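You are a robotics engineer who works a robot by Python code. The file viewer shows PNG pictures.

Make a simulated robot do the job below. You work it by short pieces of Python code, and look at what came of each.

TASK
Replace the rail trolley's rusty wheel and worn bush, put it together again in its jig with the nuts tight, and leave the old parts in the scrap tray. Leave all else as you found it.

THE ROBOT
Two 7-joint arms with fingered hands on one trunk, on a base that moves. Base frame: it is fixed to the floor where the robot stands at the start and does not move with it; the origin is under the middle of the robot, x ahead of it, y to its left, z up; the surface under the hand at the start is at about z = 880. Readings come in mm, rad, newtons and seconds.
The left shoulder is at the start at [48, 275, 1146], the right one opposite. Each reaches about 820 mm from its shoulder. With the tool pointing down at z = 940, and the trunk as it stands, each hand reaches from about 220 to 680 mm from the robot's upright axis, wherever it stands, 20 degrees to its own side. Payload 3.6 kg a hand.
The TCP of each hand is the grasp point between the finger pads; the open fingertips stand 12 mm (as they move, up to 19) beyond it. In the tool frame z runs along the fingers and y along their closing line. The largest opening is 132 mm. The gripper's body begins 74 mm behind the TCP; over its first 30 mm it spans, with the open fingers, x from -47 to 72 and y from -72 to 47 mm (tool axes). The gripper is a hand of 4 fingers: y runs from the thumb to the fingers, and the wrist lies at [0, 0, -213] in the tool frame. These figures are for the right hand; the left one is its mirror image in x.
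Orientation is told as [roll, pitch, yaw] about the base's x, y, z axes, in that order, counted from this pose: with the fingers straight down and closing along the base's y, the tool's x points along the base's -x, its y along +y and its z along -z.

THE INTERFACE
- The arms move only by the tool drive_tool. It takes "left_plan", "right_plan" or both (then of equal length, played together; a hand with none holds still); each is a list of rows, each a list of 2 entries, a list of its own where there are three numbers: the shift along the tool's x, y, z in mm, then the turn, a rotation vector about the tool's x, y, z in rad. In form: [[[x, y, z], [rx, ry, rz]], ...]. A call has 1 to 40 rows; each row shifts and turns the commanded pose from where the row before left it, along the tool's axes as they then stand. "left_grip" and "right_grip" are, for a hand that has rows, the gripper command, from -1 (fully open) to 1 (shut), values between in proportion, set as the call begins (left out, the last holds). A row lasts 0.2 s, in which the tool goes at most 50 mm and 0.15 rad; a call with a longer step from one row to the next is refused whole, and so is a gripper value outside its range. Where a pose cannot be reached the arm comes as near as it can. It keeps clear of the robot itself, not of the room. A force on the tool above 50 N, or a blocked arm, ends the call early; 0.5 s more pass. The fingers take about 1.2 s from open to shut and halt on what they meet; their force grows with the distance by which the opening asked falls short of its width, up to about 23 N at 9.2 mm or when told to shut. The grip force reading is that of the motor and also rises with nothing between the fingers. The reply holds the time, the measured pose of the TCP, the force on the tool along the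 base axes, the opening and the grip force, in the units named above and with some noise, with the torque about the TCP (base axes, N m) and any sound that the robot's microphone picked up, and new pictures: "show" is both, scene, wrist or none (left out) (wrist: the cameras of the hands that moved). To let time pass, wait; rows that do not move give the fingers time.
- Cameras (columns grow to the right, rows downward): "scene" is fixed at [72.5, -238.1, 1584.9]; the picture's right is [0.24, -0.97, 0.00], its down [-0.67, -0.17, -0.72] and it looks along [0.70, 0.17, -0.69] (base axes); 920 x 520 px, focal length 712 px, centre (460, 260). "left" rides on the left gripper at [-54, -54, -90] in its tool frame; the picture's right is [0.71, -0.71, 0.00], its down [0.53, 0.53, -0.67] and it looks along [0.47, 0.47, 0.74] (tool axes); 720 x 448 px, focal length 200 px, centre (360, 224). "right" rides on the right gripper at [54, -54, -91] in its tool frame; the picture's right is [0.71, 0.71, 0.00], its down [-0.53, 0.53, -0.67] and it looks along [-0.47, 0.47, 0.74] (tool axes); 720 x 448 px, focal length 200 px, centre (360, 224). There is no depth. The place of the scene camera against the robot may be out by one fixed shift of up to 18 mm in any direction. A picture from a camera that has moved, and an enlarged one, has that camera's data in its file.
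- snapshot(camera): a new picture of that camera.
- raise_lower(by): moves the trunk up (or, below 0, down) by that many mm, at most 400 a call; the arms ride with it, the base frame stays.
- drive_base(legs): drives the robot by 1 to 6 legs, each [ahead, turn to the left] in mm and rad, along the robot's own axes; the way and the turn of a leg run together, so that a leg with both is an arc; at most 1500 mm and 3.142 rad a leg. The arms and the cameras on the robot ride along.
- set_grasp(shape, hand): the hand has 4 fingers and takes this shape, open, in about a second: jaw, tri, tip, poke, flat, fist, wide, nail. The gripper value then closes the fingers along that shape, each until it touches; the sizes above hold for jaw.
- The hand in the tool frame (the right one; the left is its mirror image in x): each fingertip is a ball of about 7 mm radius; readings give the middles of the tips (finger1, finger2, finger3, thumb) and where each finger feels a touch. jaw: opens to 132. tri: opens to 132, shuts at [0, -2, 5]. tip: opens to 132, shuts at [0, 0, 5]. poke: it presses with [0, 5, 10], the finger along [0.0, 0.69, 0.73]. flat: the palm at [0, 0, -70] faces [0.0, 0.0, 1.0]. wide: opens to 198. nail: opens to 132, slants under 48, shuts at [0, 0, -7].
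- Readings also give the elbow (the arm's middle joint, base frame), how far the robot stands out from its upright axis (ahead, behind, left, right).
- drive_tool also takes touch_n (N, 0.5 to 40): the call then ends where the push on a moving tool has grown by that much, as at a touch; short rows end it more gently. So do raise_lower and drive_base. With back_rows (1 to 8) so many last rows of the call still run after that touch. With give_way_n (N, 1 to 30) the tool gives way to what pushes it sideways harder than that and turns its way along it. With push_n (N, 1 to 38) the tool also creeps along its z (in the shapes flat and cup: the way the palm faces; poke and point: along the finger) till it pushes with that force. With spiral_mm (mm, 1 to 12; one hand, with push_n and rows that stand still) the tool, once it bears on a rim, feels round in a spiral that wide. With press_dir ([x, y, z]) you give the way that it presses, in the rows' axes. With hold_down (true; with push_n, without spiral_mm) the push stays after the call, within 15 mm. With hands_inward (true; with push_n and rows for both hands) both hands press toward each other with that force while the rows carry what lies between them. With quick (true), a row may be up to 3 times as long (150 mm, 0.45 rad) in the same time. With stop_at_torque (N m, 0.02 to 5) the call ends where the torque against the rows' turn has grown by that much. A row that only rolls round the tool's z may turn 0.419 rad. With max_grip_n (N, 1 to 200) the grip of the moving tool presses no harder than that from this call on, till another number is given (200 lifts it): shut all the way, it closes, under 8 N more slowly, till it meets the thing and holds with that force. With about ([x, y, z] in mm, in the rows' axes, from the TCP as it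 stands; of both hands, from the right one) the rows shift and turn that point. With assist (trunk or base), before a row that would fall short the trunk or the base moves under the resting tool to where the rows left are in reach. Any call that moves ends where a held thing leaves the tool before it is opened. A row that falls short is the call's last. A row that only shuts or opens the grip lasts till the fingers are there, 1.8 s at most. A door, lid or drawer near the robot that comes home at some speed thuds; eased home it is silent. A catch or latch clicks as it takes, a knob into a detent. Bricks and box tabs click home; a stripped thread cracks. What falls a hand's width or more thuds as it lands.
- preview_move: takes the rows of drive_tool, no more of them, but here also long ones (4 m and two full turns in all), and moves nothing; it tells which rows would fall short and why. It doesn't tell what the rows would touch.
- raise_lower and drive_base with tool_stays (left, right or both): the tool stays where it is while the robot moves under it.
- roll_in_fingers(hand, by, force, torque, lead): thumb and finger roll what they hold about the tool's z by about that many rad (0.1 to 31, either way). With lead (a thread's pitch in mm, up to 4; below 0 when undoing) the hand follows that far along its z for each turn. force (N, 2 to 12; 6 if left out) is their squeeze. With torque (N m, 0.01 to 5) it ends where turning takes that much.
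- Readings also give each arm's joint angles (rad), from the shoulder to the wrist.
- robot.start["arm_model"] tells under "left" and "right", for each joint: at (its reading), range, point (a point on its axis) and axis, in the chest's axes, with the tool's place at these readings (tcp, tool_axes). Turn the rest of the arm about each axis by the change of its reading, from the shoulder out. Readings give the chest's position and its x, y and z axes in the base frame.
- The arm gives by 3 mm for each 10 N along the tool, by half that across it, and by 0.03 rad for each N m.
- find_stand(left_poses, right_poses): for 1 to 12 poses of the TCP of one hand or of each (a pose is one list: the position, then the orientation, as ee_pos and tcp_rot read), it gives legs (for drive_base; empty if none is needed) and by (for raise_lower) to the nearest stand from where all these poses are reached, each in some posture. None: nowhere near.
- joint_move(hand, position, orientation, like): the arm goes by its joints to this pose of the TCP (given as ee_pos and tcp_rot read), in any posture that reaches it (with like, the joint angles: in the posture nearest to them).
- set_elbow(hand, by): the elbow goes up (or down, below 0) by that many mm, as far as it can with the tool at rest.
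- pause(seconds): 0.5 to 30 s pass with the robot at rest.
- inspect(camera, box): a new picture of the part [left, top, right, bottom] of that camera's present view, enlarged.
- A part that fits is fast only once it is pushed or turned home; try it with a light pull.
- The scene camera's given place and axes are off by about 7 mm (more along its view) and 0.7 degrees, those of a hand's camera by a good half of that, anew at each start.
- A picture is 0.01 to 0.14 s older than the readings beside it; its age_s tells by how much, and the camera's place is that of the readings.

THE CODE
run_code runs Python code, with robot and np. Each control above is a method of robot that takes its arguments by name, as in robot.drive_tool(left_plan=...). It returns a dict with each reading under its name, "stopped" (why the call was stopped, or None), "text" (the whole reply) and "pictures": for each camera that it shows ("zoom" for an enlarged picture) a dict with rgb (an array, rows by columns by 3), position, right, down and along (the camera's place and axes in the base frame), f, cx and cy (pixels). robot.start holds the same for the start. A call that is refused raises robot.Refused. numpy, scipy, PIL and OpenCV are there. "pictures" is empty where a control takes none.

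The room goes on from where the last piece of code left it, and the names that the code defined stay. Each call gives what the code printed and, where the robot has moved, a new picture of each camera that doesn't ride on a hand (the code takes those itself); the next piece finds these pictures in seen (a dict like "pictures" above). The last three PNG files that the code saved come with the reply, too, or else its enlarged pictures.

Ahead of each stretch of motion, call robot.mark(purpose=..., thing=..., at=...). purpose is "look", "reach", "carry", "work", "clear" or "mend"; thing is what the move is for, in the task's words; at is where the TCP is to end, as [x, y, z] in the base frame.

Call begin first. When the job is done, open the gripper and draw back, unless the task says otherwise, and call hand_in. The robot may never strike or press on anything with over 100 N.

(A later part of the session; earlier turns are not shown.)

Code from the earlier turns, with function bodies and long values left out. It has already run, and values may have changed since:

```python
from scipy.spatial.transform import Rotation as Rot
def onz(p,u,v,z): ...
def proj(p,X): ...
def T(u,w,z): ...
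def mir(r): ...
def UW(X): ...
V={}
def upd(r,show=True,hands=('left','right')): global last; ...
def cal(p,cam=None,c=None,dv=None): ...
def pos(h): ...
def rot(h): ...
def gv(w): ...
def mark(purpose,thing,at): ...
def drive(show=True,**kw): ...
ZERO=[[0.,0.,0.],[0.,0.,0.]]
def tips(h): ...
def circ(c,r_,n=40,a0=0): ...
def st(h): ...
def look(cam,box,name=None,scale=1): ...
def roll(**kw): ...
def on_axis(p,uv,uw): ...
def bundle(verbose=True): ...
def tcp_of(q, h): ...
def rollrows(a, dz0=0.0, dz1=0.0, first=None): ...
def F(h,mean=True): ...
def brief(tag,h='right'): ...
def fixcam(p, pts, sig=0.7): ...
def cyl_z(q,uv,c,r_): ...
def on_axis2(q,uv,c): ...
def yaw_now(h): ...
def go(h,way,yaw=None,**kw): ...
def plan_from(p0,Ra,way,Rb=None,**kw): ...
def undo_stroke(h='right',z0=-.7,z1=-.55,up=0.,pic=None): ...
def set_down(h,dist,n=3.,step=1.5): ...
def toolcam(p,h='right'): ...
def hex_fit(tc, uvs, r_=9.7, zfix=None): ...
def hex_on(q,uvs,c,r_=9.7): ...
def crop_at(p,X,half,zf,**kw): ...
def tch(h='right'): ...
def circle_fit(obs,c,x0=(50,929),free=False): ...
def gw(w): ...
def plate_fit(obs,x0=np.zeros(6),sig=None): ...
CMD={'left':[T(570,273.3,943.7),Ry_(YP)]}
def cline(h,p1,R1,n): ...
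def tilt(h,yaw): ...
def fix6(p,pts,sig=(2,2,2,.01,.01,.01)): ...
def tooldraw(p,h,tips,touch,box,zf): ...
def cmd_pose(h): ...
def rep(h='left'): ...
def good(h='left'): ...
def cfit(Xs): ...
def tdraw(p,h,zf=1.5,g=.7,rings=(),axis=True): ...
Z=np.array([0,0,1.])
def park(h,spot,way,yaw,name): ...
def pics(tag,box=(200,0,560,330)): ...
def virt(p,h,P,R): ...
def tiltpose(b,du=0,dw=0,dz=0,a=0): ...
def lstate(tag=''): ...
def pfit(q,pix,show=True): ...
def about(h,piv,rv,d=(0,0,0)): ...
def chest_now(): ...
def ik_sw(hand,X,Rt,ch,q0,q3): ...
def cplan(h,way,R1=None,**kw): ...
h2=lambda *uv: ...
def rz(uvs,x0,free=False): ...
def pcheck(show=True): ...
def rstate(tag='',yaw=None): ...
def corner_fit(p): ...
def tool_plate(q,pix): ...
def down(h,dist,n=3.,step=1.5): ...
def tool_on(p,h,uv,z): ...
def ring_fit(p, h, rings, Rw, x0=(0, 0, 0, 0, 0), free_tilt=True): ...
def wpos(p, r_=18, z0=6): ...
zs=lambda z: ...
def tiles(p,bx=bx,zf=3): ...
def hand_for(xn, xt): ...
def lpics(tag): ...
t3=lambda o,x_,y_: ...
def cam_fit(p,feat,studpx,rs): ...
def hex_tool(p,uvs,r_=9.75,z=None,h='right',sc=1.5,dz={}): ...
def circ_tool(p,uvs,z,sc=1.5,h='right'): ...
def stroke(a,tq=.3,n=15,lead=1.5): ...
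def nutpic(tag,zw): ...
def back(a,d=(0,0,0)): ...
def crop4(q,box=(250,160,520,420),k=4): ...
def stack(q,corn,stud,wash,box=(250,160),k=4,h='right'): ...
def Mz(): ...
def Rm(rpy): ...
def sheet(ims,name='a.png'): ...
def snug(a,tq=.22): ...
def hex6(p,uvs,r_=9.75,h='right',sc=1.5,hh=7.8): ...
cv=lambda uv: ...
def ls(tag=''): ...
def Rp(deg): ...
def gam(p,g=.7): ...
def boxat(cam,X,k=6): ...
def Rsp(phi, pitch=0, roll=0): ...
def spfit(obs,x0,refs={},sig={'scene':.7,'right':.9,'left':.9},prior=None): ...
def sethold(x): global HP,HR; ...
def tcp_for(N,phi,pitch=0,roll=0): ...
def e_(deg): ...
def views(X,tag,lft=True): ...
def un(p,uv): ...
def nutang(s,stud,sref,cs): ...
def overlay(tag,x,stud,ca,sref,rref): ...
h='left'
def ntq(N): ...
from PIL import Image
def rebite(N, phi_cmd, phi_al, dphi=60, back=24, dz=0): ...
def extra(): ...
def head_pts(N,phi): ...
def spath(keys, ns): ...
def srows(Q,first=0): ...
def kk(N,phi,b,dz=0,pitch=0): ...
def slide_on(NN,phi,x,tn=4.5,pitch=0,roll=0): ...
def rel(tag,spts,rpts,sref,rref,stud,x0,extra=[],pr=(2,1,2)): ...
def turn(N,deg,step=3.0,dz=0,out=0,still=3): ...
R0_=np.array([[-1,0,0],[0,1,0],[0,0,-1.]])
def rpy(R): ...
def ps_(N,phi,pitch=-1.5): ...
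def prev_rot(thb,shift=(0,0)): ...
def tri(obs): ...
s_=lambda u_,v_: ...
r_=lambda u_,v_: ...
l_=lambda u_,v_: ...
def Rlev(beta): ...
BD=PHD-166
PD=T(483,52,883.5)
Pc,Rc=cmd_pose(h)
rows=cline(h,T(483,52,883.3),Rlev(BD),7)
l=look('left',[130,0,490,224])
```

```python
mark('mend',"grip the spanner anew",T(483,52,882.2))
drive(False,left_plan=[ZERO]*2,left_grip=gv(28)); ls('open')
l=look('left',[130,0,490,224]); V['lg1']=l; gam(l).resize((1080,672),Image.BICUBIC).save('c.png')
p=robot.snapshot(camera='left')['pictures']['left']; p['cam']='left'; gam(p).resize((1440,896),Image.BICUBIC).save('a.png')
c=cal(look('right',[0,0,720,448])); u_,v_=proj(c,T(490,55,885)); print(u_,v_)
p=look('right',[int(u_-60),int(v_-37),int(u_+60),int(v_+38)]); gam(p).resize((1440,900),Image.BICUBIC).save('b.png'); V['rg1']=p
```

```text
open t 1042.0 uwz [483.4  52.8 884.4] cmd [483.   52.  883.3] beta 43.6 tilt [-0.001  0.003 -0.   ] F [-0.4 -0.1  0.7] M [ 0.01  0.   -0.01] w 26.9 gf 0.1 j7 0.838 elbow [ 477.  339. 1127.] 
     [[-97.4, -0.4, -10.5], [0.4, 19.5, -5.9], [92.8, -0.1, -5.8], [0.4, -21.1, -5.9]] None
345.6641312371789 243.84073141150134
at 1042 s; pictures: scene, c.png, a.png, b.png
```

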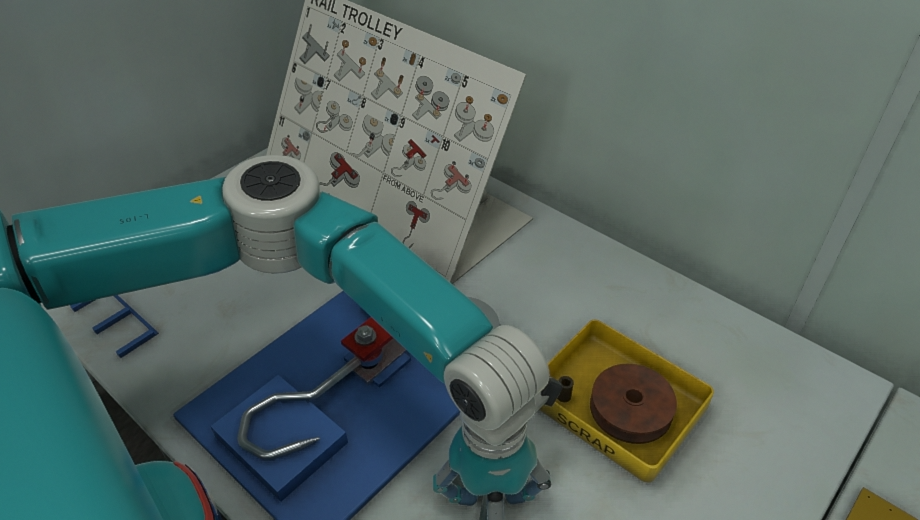

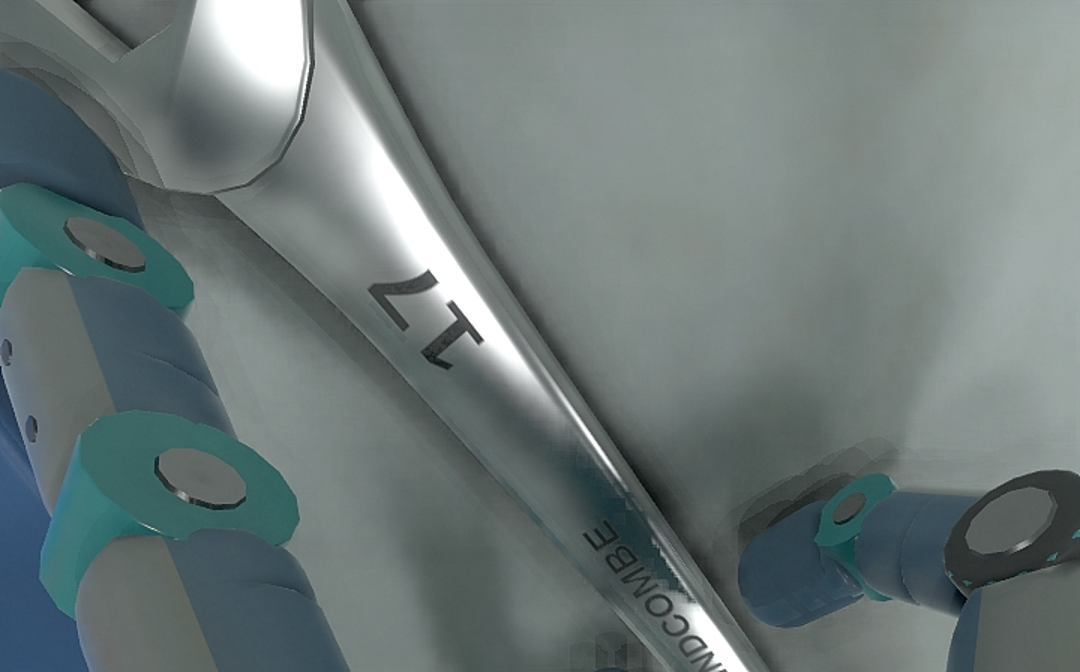

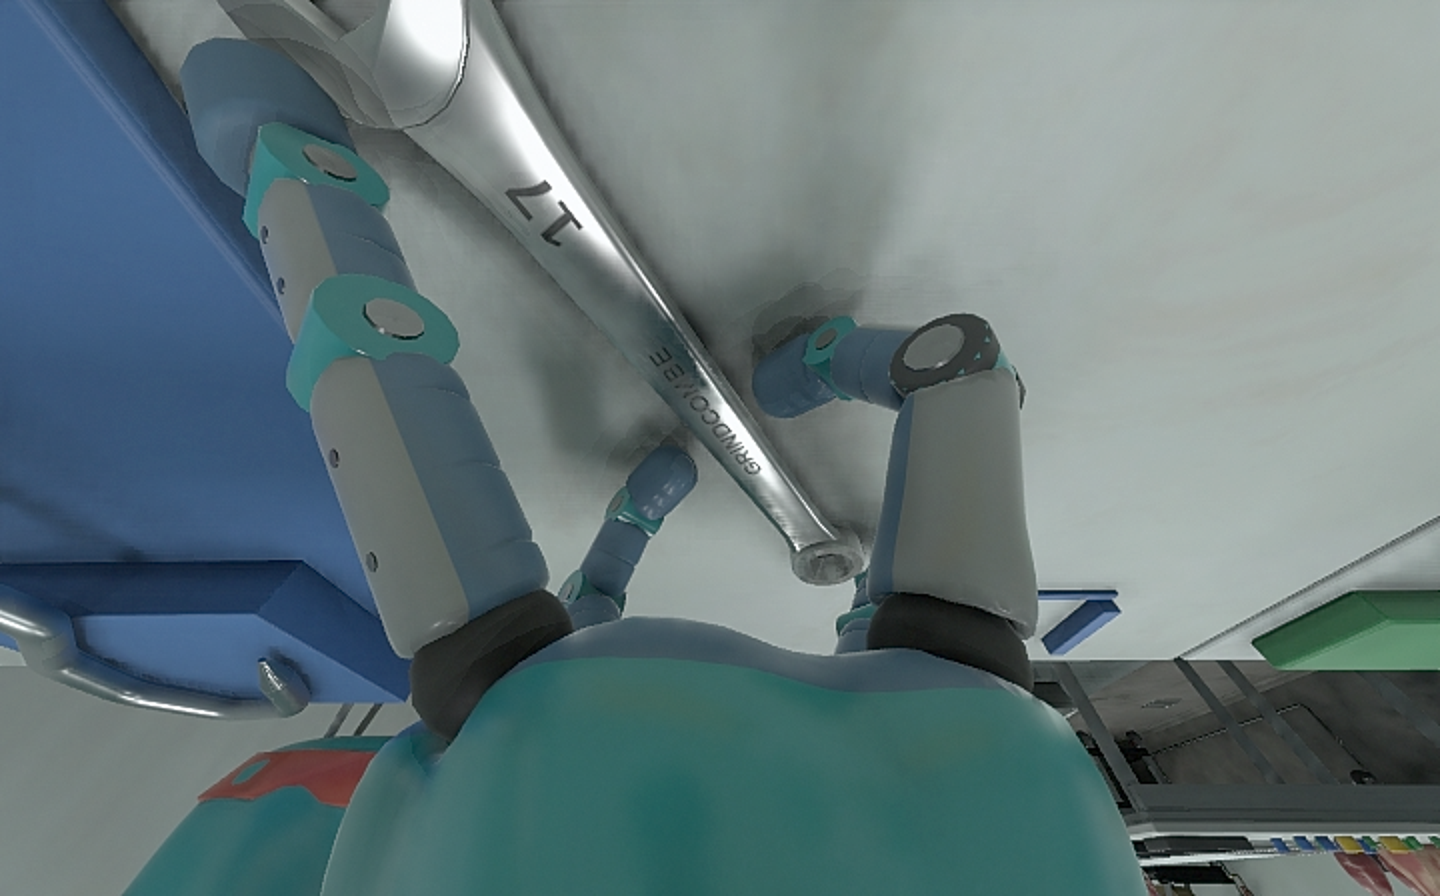

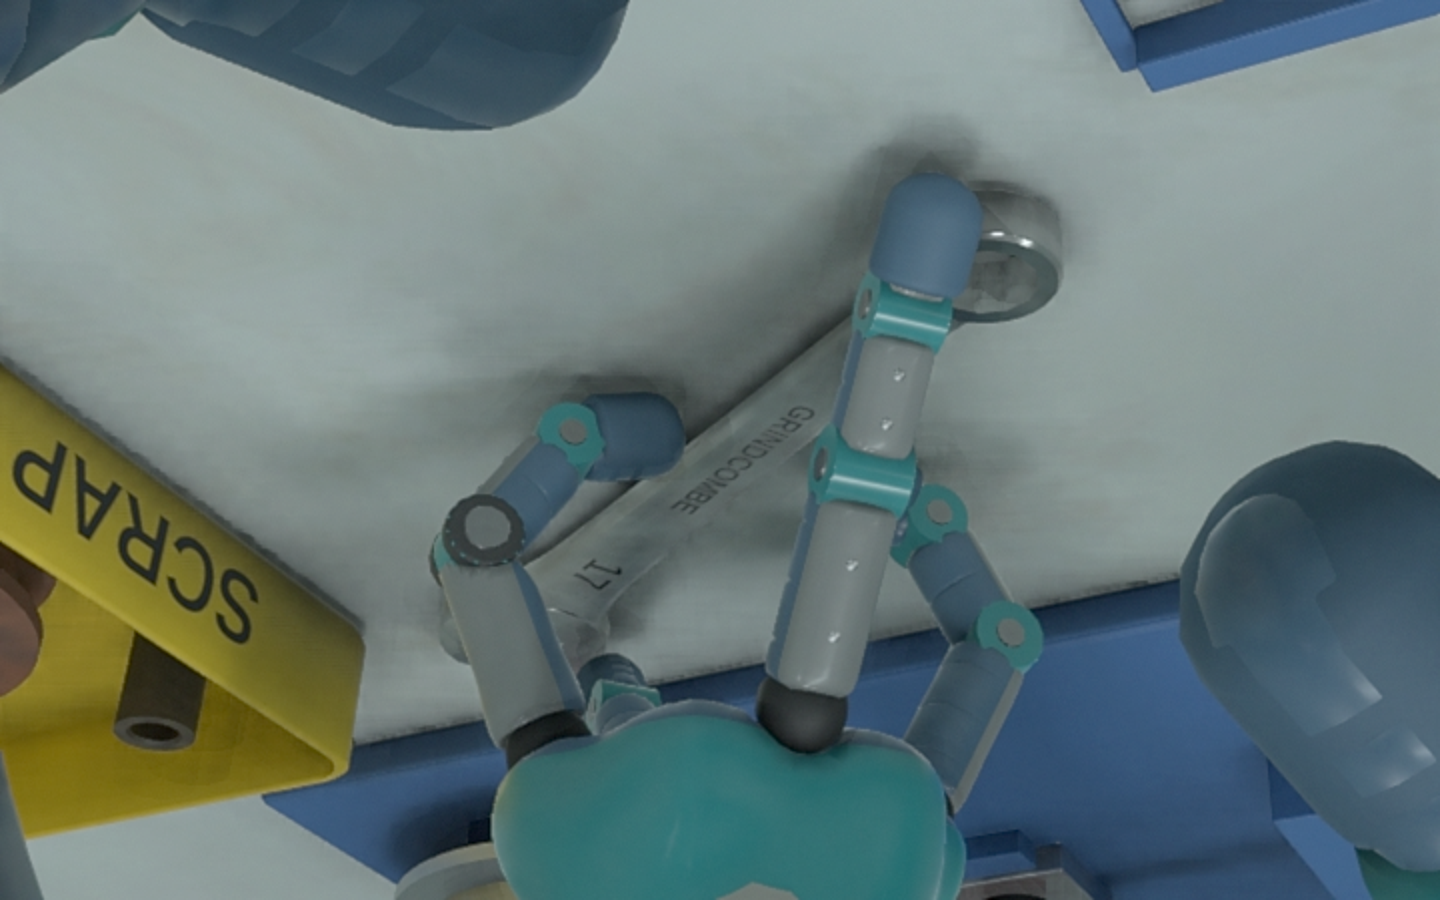

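```python
Pa,Ra=pos(h),rot(h)
cF=cal(p:=dict(robot.snapshot(camera='left')['pictures']['left'],cam='left')); cZ=cal(V['lg1']); cR=cal(V['rg1'])
print(V['lg1']['rgb'].shape)
pts={'ring':onz(cF,411,281.5,892.7),'sf':onz(cZ,118/1.5,62/1.5,887.4),'C':onz(cZ,667/1.5,626/1.5,887.8),'E':onz(cZ,600/1.5,538/1.5,887.6),'G':onz(cF,753/2,468/2,888.2),'ringR':onz(cR,1000/2,281/2,892.7),'CR':onz(cR,742/2,463/2,887.8)}
for k,X in pts.items(): print(k,np.round(UW(X),1),np.round(Ra.T@(X-Pa),1))
for a_,b_ in (('ring',[(cF,(411,281.5)),(cR,(500,140.5))]),('C',[(cZ,(667/1.5,626/1.5)),(cR,(371,231.5))]),('7',[(cZ,(405/1.5,300/1.5)),(cR,(596/2,580/2))])):
    X,e=tri(b_); print(a_,np.round(UW(X),1),np.round(Ra.T@(X-Pa),1),e)
```

```text
(448, 720, 3)
ring [423.5  14.1 892.7] [70.1 13.3 -8.1]
sf [562.5 107.6 887.4] [-95.1 -14.8  -3.3]
C [489.   54.9 887.8] [-5.4 -2.3 -3.4]
E [507.1  64.9 887.6] [-25.5  -7.5  -3.3]
G [469.5  41.  888.2] [18.2  1.1 -3.7]
ringR [411.9  10.8 892.7] [80.8 18.9 -8. ]
CR [487.1  55.9 887.8] [-4.8 -0.3 -3.4]
ring [414.4  13.2 888.8] [77.3 19.  -4.2] [array([-1.5,  2. ]), array([-4. , -3.7])]
C [487.7  55.5 887.2] [-5.  -1.  -2.9] [array([-2. ,  2.5]), array([-1.7, -1.3])]
7 [540.1  86.3 887.7] [-64.1 -14.8  -3.5] [array([-3.8,  5.8]), array([-2.5, -1.5])]
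at 1042 s; pictures: none, as the robot has not moved
```

```python
hd=Ra@np.array([0.972,0.233,0]); hd[2]=0
P=CMD[h][0]+hd*7.0-Z*2.1
mark('mend',"grip the spanner anew",P)
drive(False,left_plan=cline(h,P,Rlev(BD+2),3)); ls('low')
```

```text
low t 1043.0 uwz [476.7  48.4 882.9] cmd [476.9  48.5 881.2] beta 45.8 tilt [ 0.001  0.005 -0.   ] F [ 0.9  0.2 -0.1] M [ 0.01  0.   -0.03] w 26.9 gf 0.0 j7 0.888 elbow [ 472.  338. 1123.] 
     [[-96.2, 0.4, -9.0], [0.4, 19.5, -5.9], [92.0, -0.1, -6.1], [0.4, -21.1, -5.9]] None
at 1043 s; pictures: scene
```

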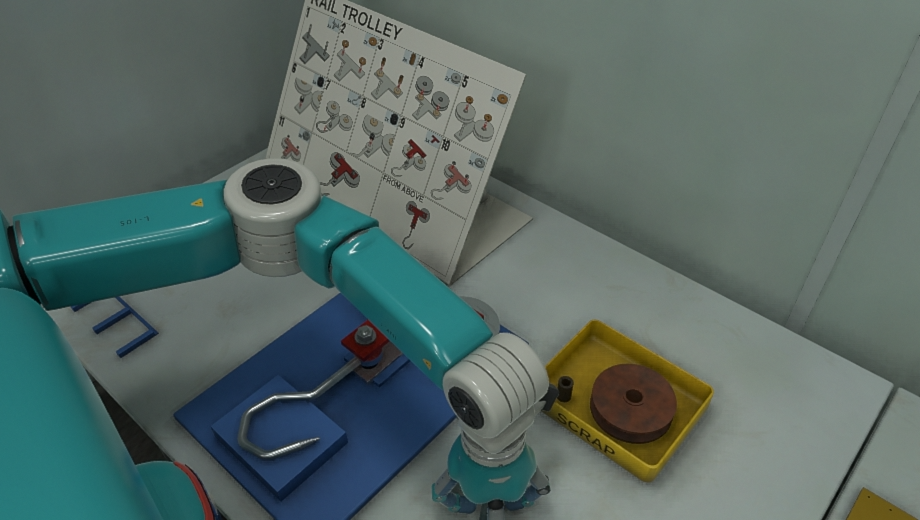

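```python
drive(False,left_plan=[ZERO]*2,left_grip=1,max_grip_n=10); ls('shut')
l=look('left',[130,0,490,224]); V['lg2']=l; gam(l).resize((1080,672),Image.BICUBIC).save('c.png')
p=look('right',[int(u_-60),int(v_-37),int(u_+60),int(v_+38)]); gam(p).resize((1440,900),Image.BICUBIC).save('b.png'); V['rg2']=p
```

```text
shut t 1044.3 uwz [476.6  48.4 882.7] cmd [476.9  48.5 881.2] beta 45.7 tilt [ 0.002  0.004 -0.   ] F [0.1 0.2 0.2] M [ 0.02  0.03 -0.01] w 14.0 gf 5.1 j7 0.887 elbow [ 472.  338. 1123.] 
     [[-90.1, 0.1, -5.1], [0.0, 13.0, -6.8], [90.2, 0.0, -4.6], [-0.6, -14.1, -6.8]] [None, [2.0, 8.2, -3.2], [89.1, -0.8, 2.2], [-2.2, -10.3, -3.7]]
at 1044 s; pictures: scene, c.png, b.png
```

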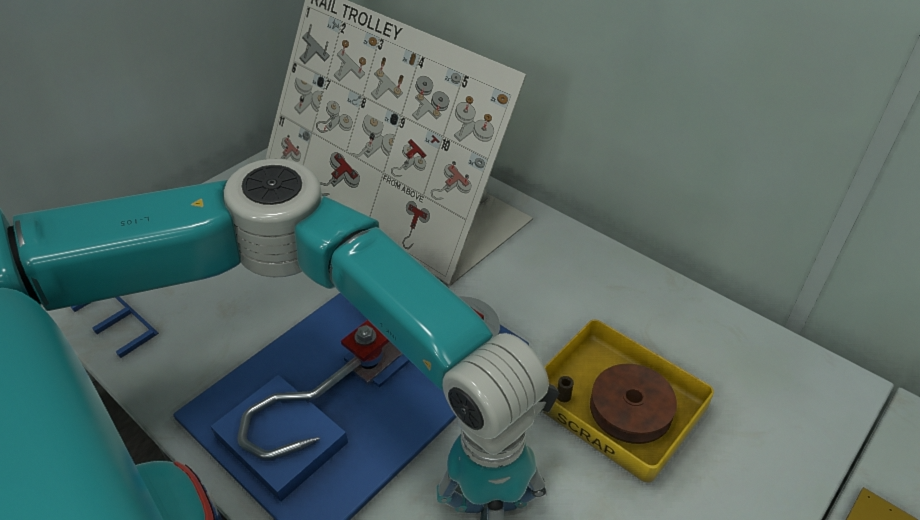

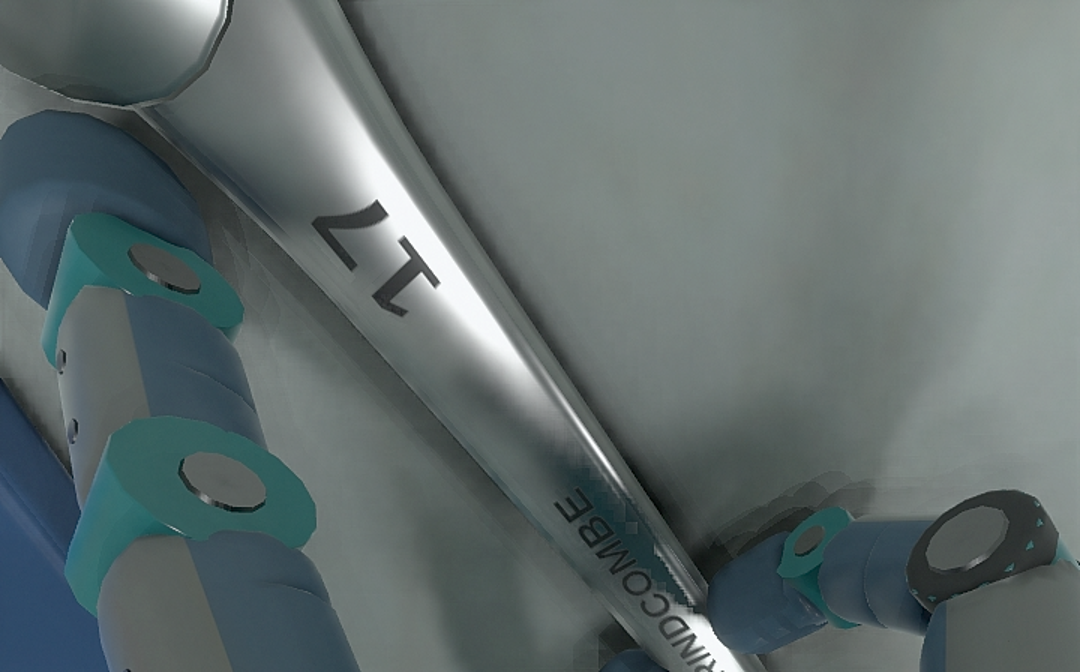

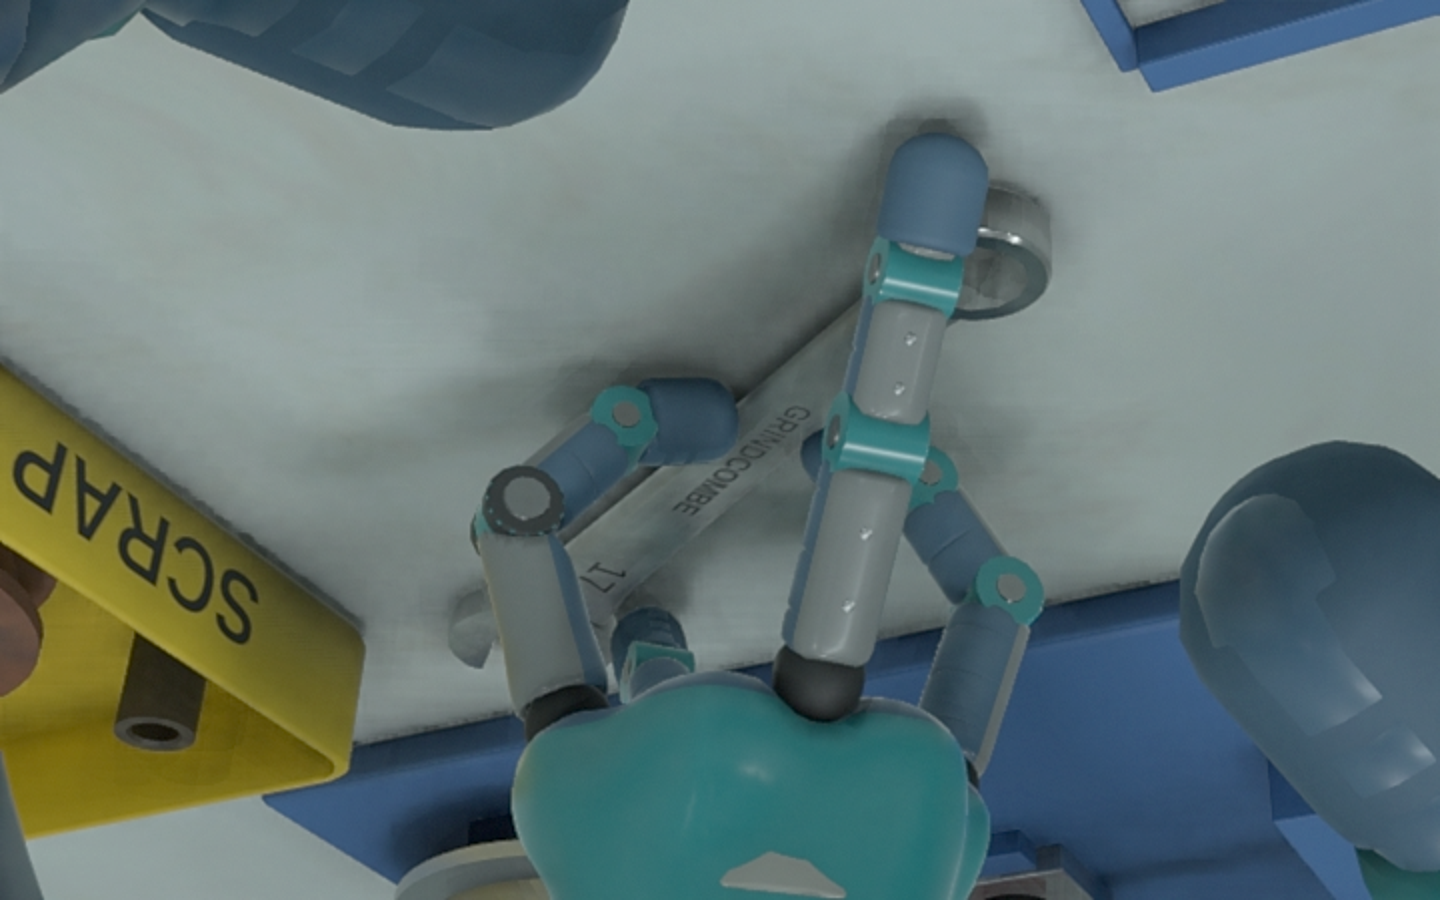

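```python
mark('mend',"grip the spanner anew",pos(h)-Z*3)
drive(False,left_plan=[ZERO]*2,left_grip=gv(30)); ls('open')
drive(False,left_plan=[ZERO]*4,push_n=4); ls('press'); print(extra())
```

```text
open t 1045.8 uwz [476.4  48.3 882.8] cmd [476.9  48.5 881.2] beta 45.7 tilt [ 0.001  0.003 -0.   ] F [ 0.2 -0.   0.6] M [ 0.01  0.02 -0.01] w 29.7 gf 0.0 j7 0.888 elbow [ 472.  338. 1123.] 
     [[-95.8, 0.4, -9.6], [0.0, 21.0, -6.7], [95.3, -0.9, -8.2], [-0.3, -21.7, -6.7]] None
press t 1047.0 uwz [476.4  47.9 878.9] cmd [476.9  48.5 881.2] beta 45.7 tilt [-0.     0.001 -0.   ] F [-0.2 -0.3  2.3] M [-0.03 -0.01  0.01] w 30.6 gf 0.0 j7 0.888 elbow [ 476.  337. 1122.] 
     [[-95.8, 0.4, -9.6], [0.0, 21.0, -6.7], [95.3, -0.9, -8.2], [0.1, -20.2, -6.5]] [None, [-0.7, 20.0, -2.1], None, [-0.7, -20.5, -0.8]]
['stops so far: 1, the hardest at 72 N']
at 1047 s; pictures: scene
```

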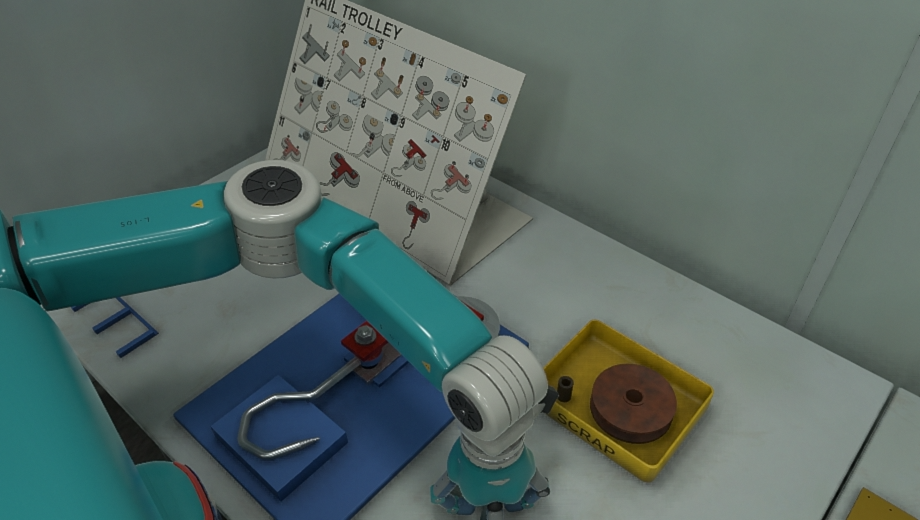

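```python
drive(False,left_plan=[ZERO]*3,left_grip=1,max_grip_n=10,push_n=3); ls('shut'); print(extra())
l=look('left',[130,0,490,224]); V['lg3']=l; gam(l).resize((1080,672),Image.BICUBIC).save('c.png')
p=look('right',[int(u_-60),int(v_-37),int(u_+60),int(v_+38)]); gam(p).resize((1440,900),Image.BICUBIC).save('b.png'); V['rg3']=p
```

```text
shut t 1048.1 uwz [476.2  47.9 878.8] cmd [476.9  48.5 881.2] beta 45.8 tilt [ 0.001  0.002 -0.   ] F [0.6 0.4 3.5] M [-0.02  0.01 -0.03] w 16.1 gf 9.8 j7 0.888 elbow [ 476.  337. 1122.] 
     [[-94.6, 0.4, -9.0], [0.1, 12.8, -7.8], [93.2, 0.1, -6.9], [0.1, -14.4, -7.0]] [None, [1.2, 10.5, -5.5], None, [-0.5, -11.5, -5.1]]
['stops so far: 1, the hardest at 72 N']
at 1048 s; pictures: scene, c.png, b.png
```

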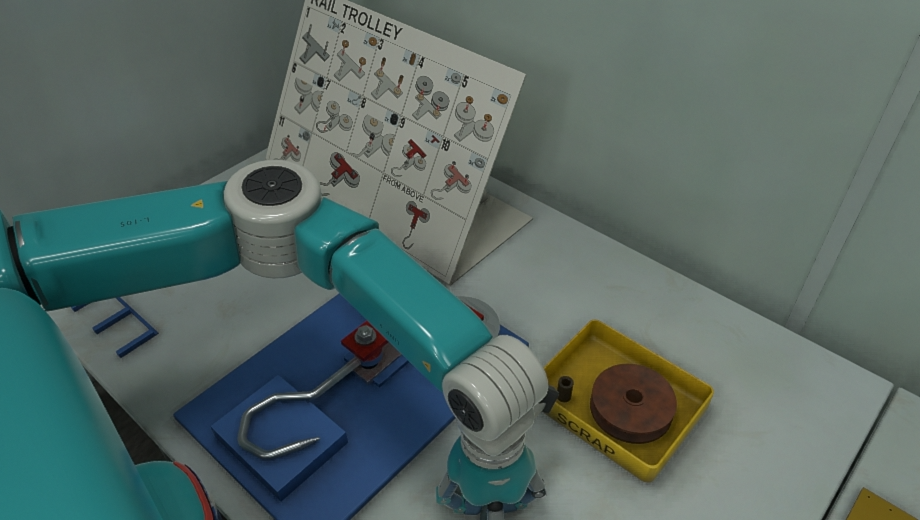

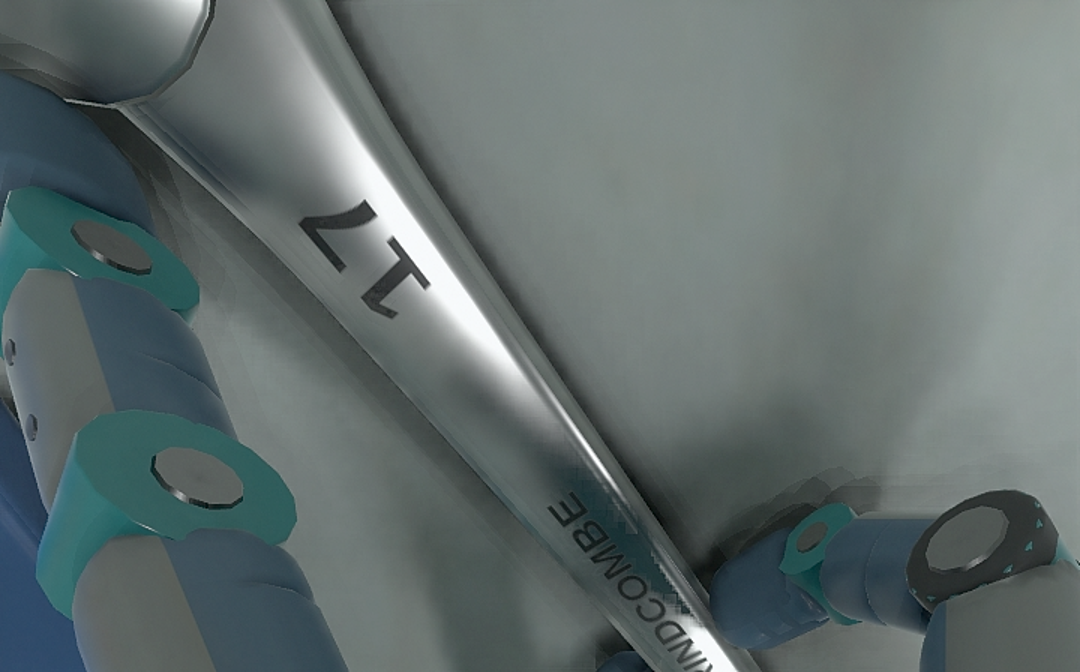

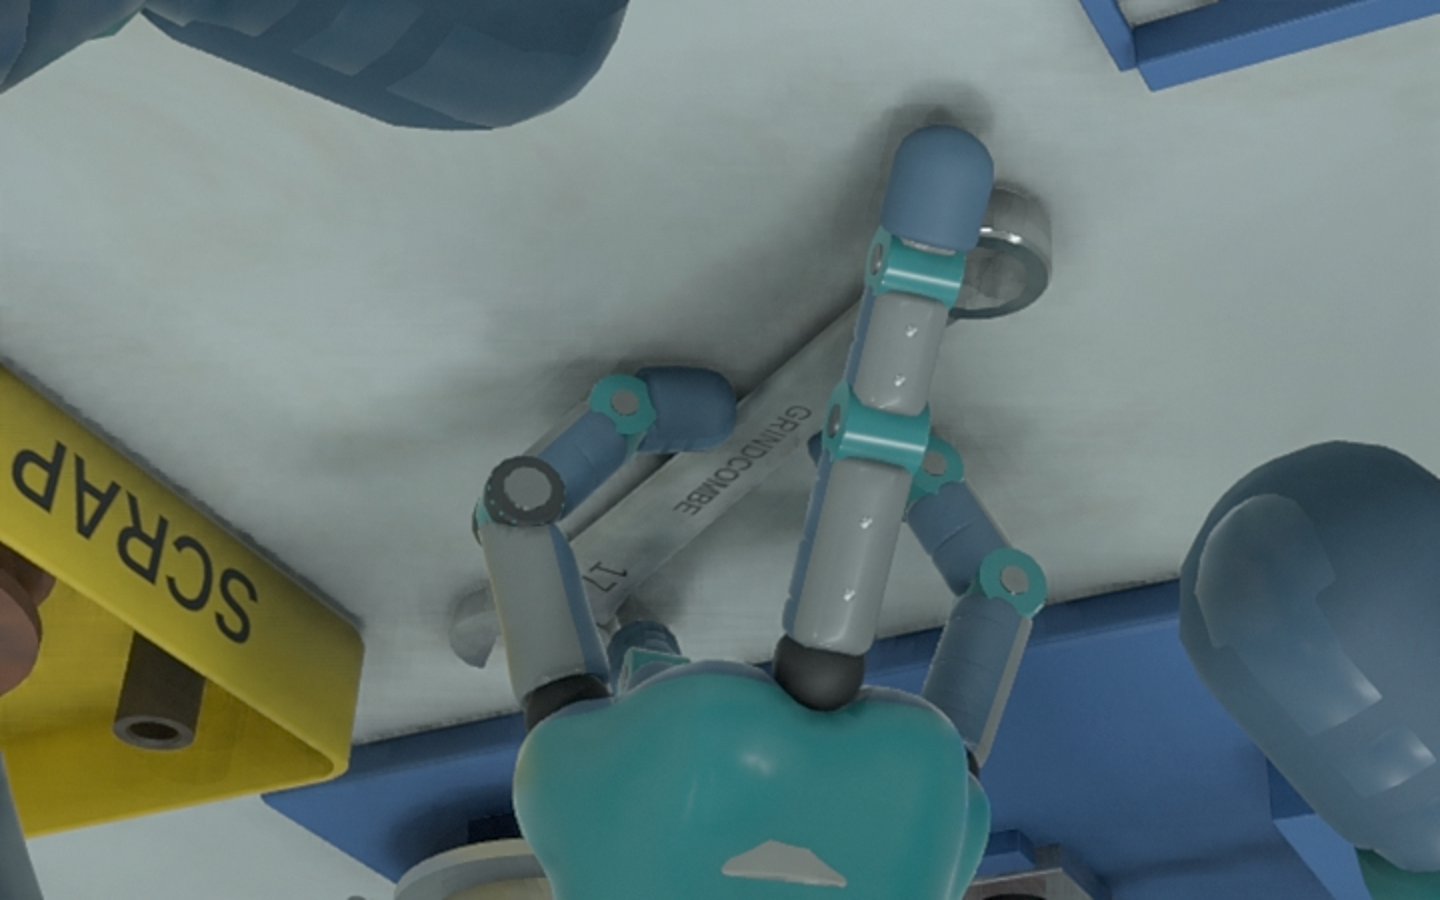

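```python
CMD[h][0]=cmd_pose(h)[0]; print(np.round(UW(CMD[h][0]),1))
P=T(476.5,48.2,903); mark('mend',"lift the spanner",P)
drive(False,left_plan=cline(h,P,CMD[h][1],5)+[ZERO]*2); ls('lift'); print(extra())
l=look('left',[130,0,490,224]); V['lg4']=l; gam(l).resize((1080,672),Image.BICUBIC).save('c.png')
p=look('right',[int(u_-60),int(v_-37),int(u_+60),int(v_+38)]); gam(p).resize((1440,900),Image.BICUBIC).save('b.png'); V['rg4']=p
```

```text
[476.6  48.3 877.8]
lift t 1049.7 uwz [476.6  48.  902.6] cmd [476.5  48.2 903. ] beta 45.8 tilt [-0.     0.004 -0.   ] F [ 0.2  0.  -1.2] M [-0.03  0.08  0.  ] w 13.1 gf 5.5 j7 0.89 elbow [ 477.  336. 1135.] 
     [[-85.3, 0.2, -0.8], [0.1, 12.8, -7.8], [85.6, -0.3, -0.6], [0.1, -14.1, -6.9]] [None, [2.4, 8.8, -3.4], [77.3, 6.0, -8.6], [-3.8, -10.2, -2.3]]
['stops so far: 1, the hardest at 72 N']
at 1050 s; pictures: scene, c.png, b.png
```

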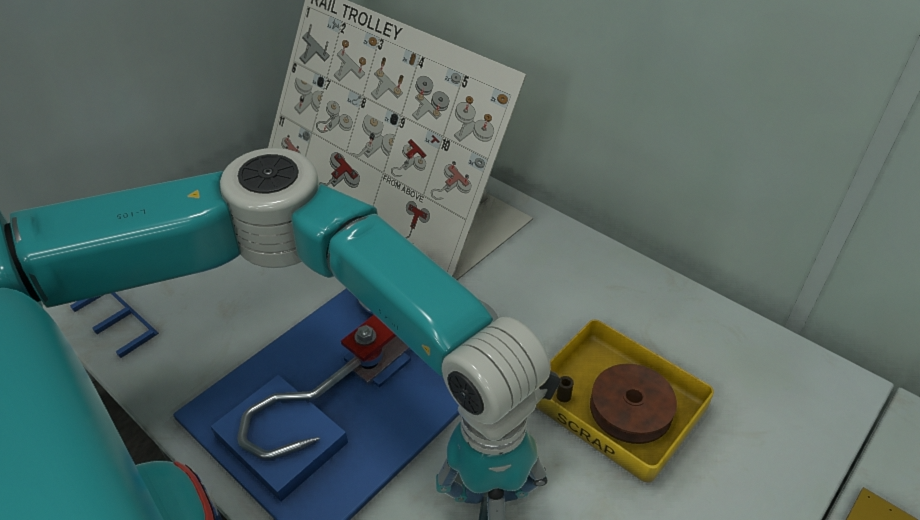

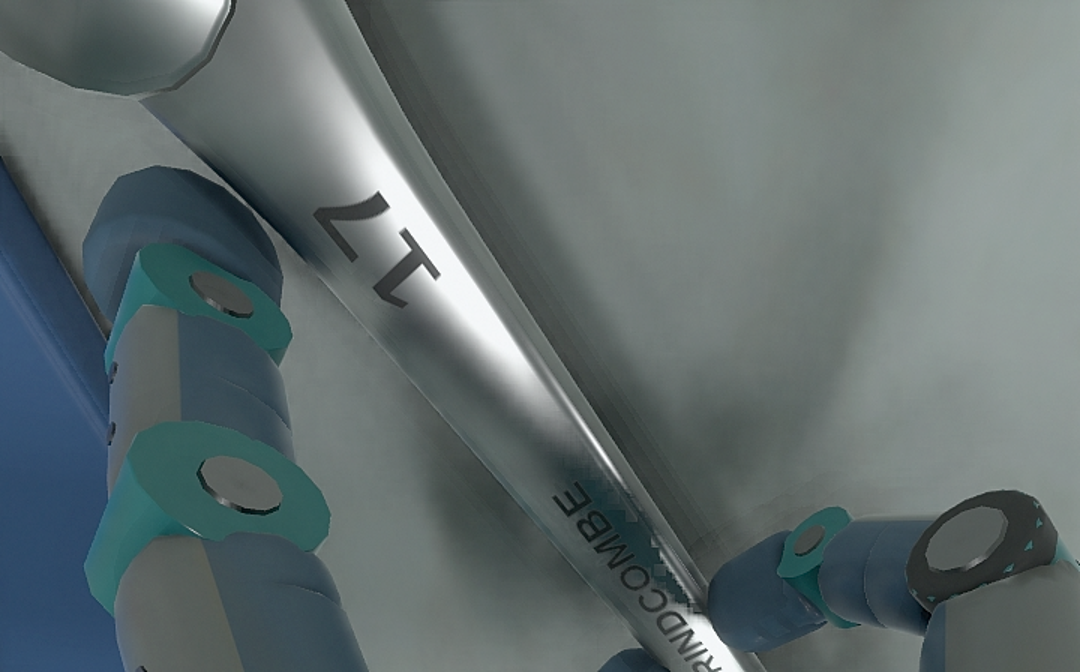

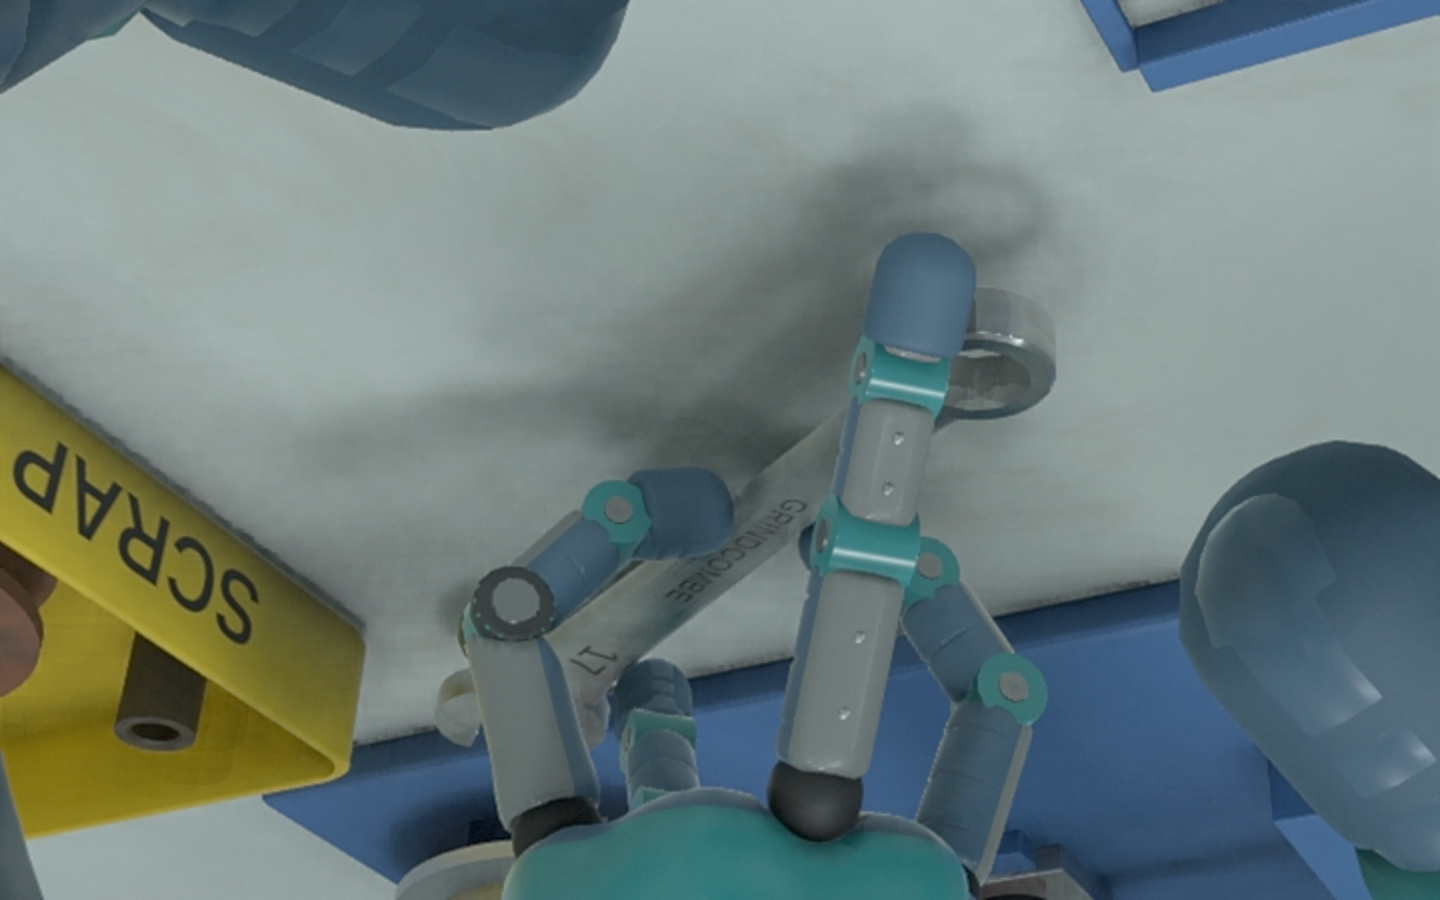

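```python
drive(False,left_plan=[ZERO]*2,left_grip=1,max_grip_n=15); ls('firm'); print(extra())
l=look('left',[130,0,490,224]); V['lg5']=l; gam(l).resize((1080,672),Image.BICUBIC).save('c.png')
p=look('right',[int(u_-60),int(v_-37),int(u_+60),int(v_+38)]); gam(p).resize((1440,900),Image.BICUBIC).save('b.png'); V['rg5']=p
p=look('left',[330,190,490,310]); V['lg5b']=p; gam(p).resize((1080,672),Image.BICUBIC).save('a.png'); print(p['rgb'].shape,p['f'],p['cx'],p['cy'])
```

```text
firm t 1050.3 uwz [476.5  48.5 902.5] cmd [476.5  48.2 903. ] beta 45.8 tilt [-0.     0.004 -0.   ] F [-0.1  0.4 -1.2] M [-0.02  0.04  0.01] w 13.1 gf 4.8 j7 0.892 elbow [ 477.  336. 1135.] 
     [[-87.1, -0.1, -2.8], [0.1, 12.8, -7.8], [88.9, -0.3, -2.8], [0.1, -14.1, -6.9]] [None, [1.7, 9.2, -3.3], [77.5, 5.8, -13.6], [-2.4, -9.5, -2.4]]
['stops so far: 1, the hardest at 72 N']
(448, 720, 3) 748.7 173.3 126.9
at 1050 s; pictures: scene, c.png, b.png, a.png
```

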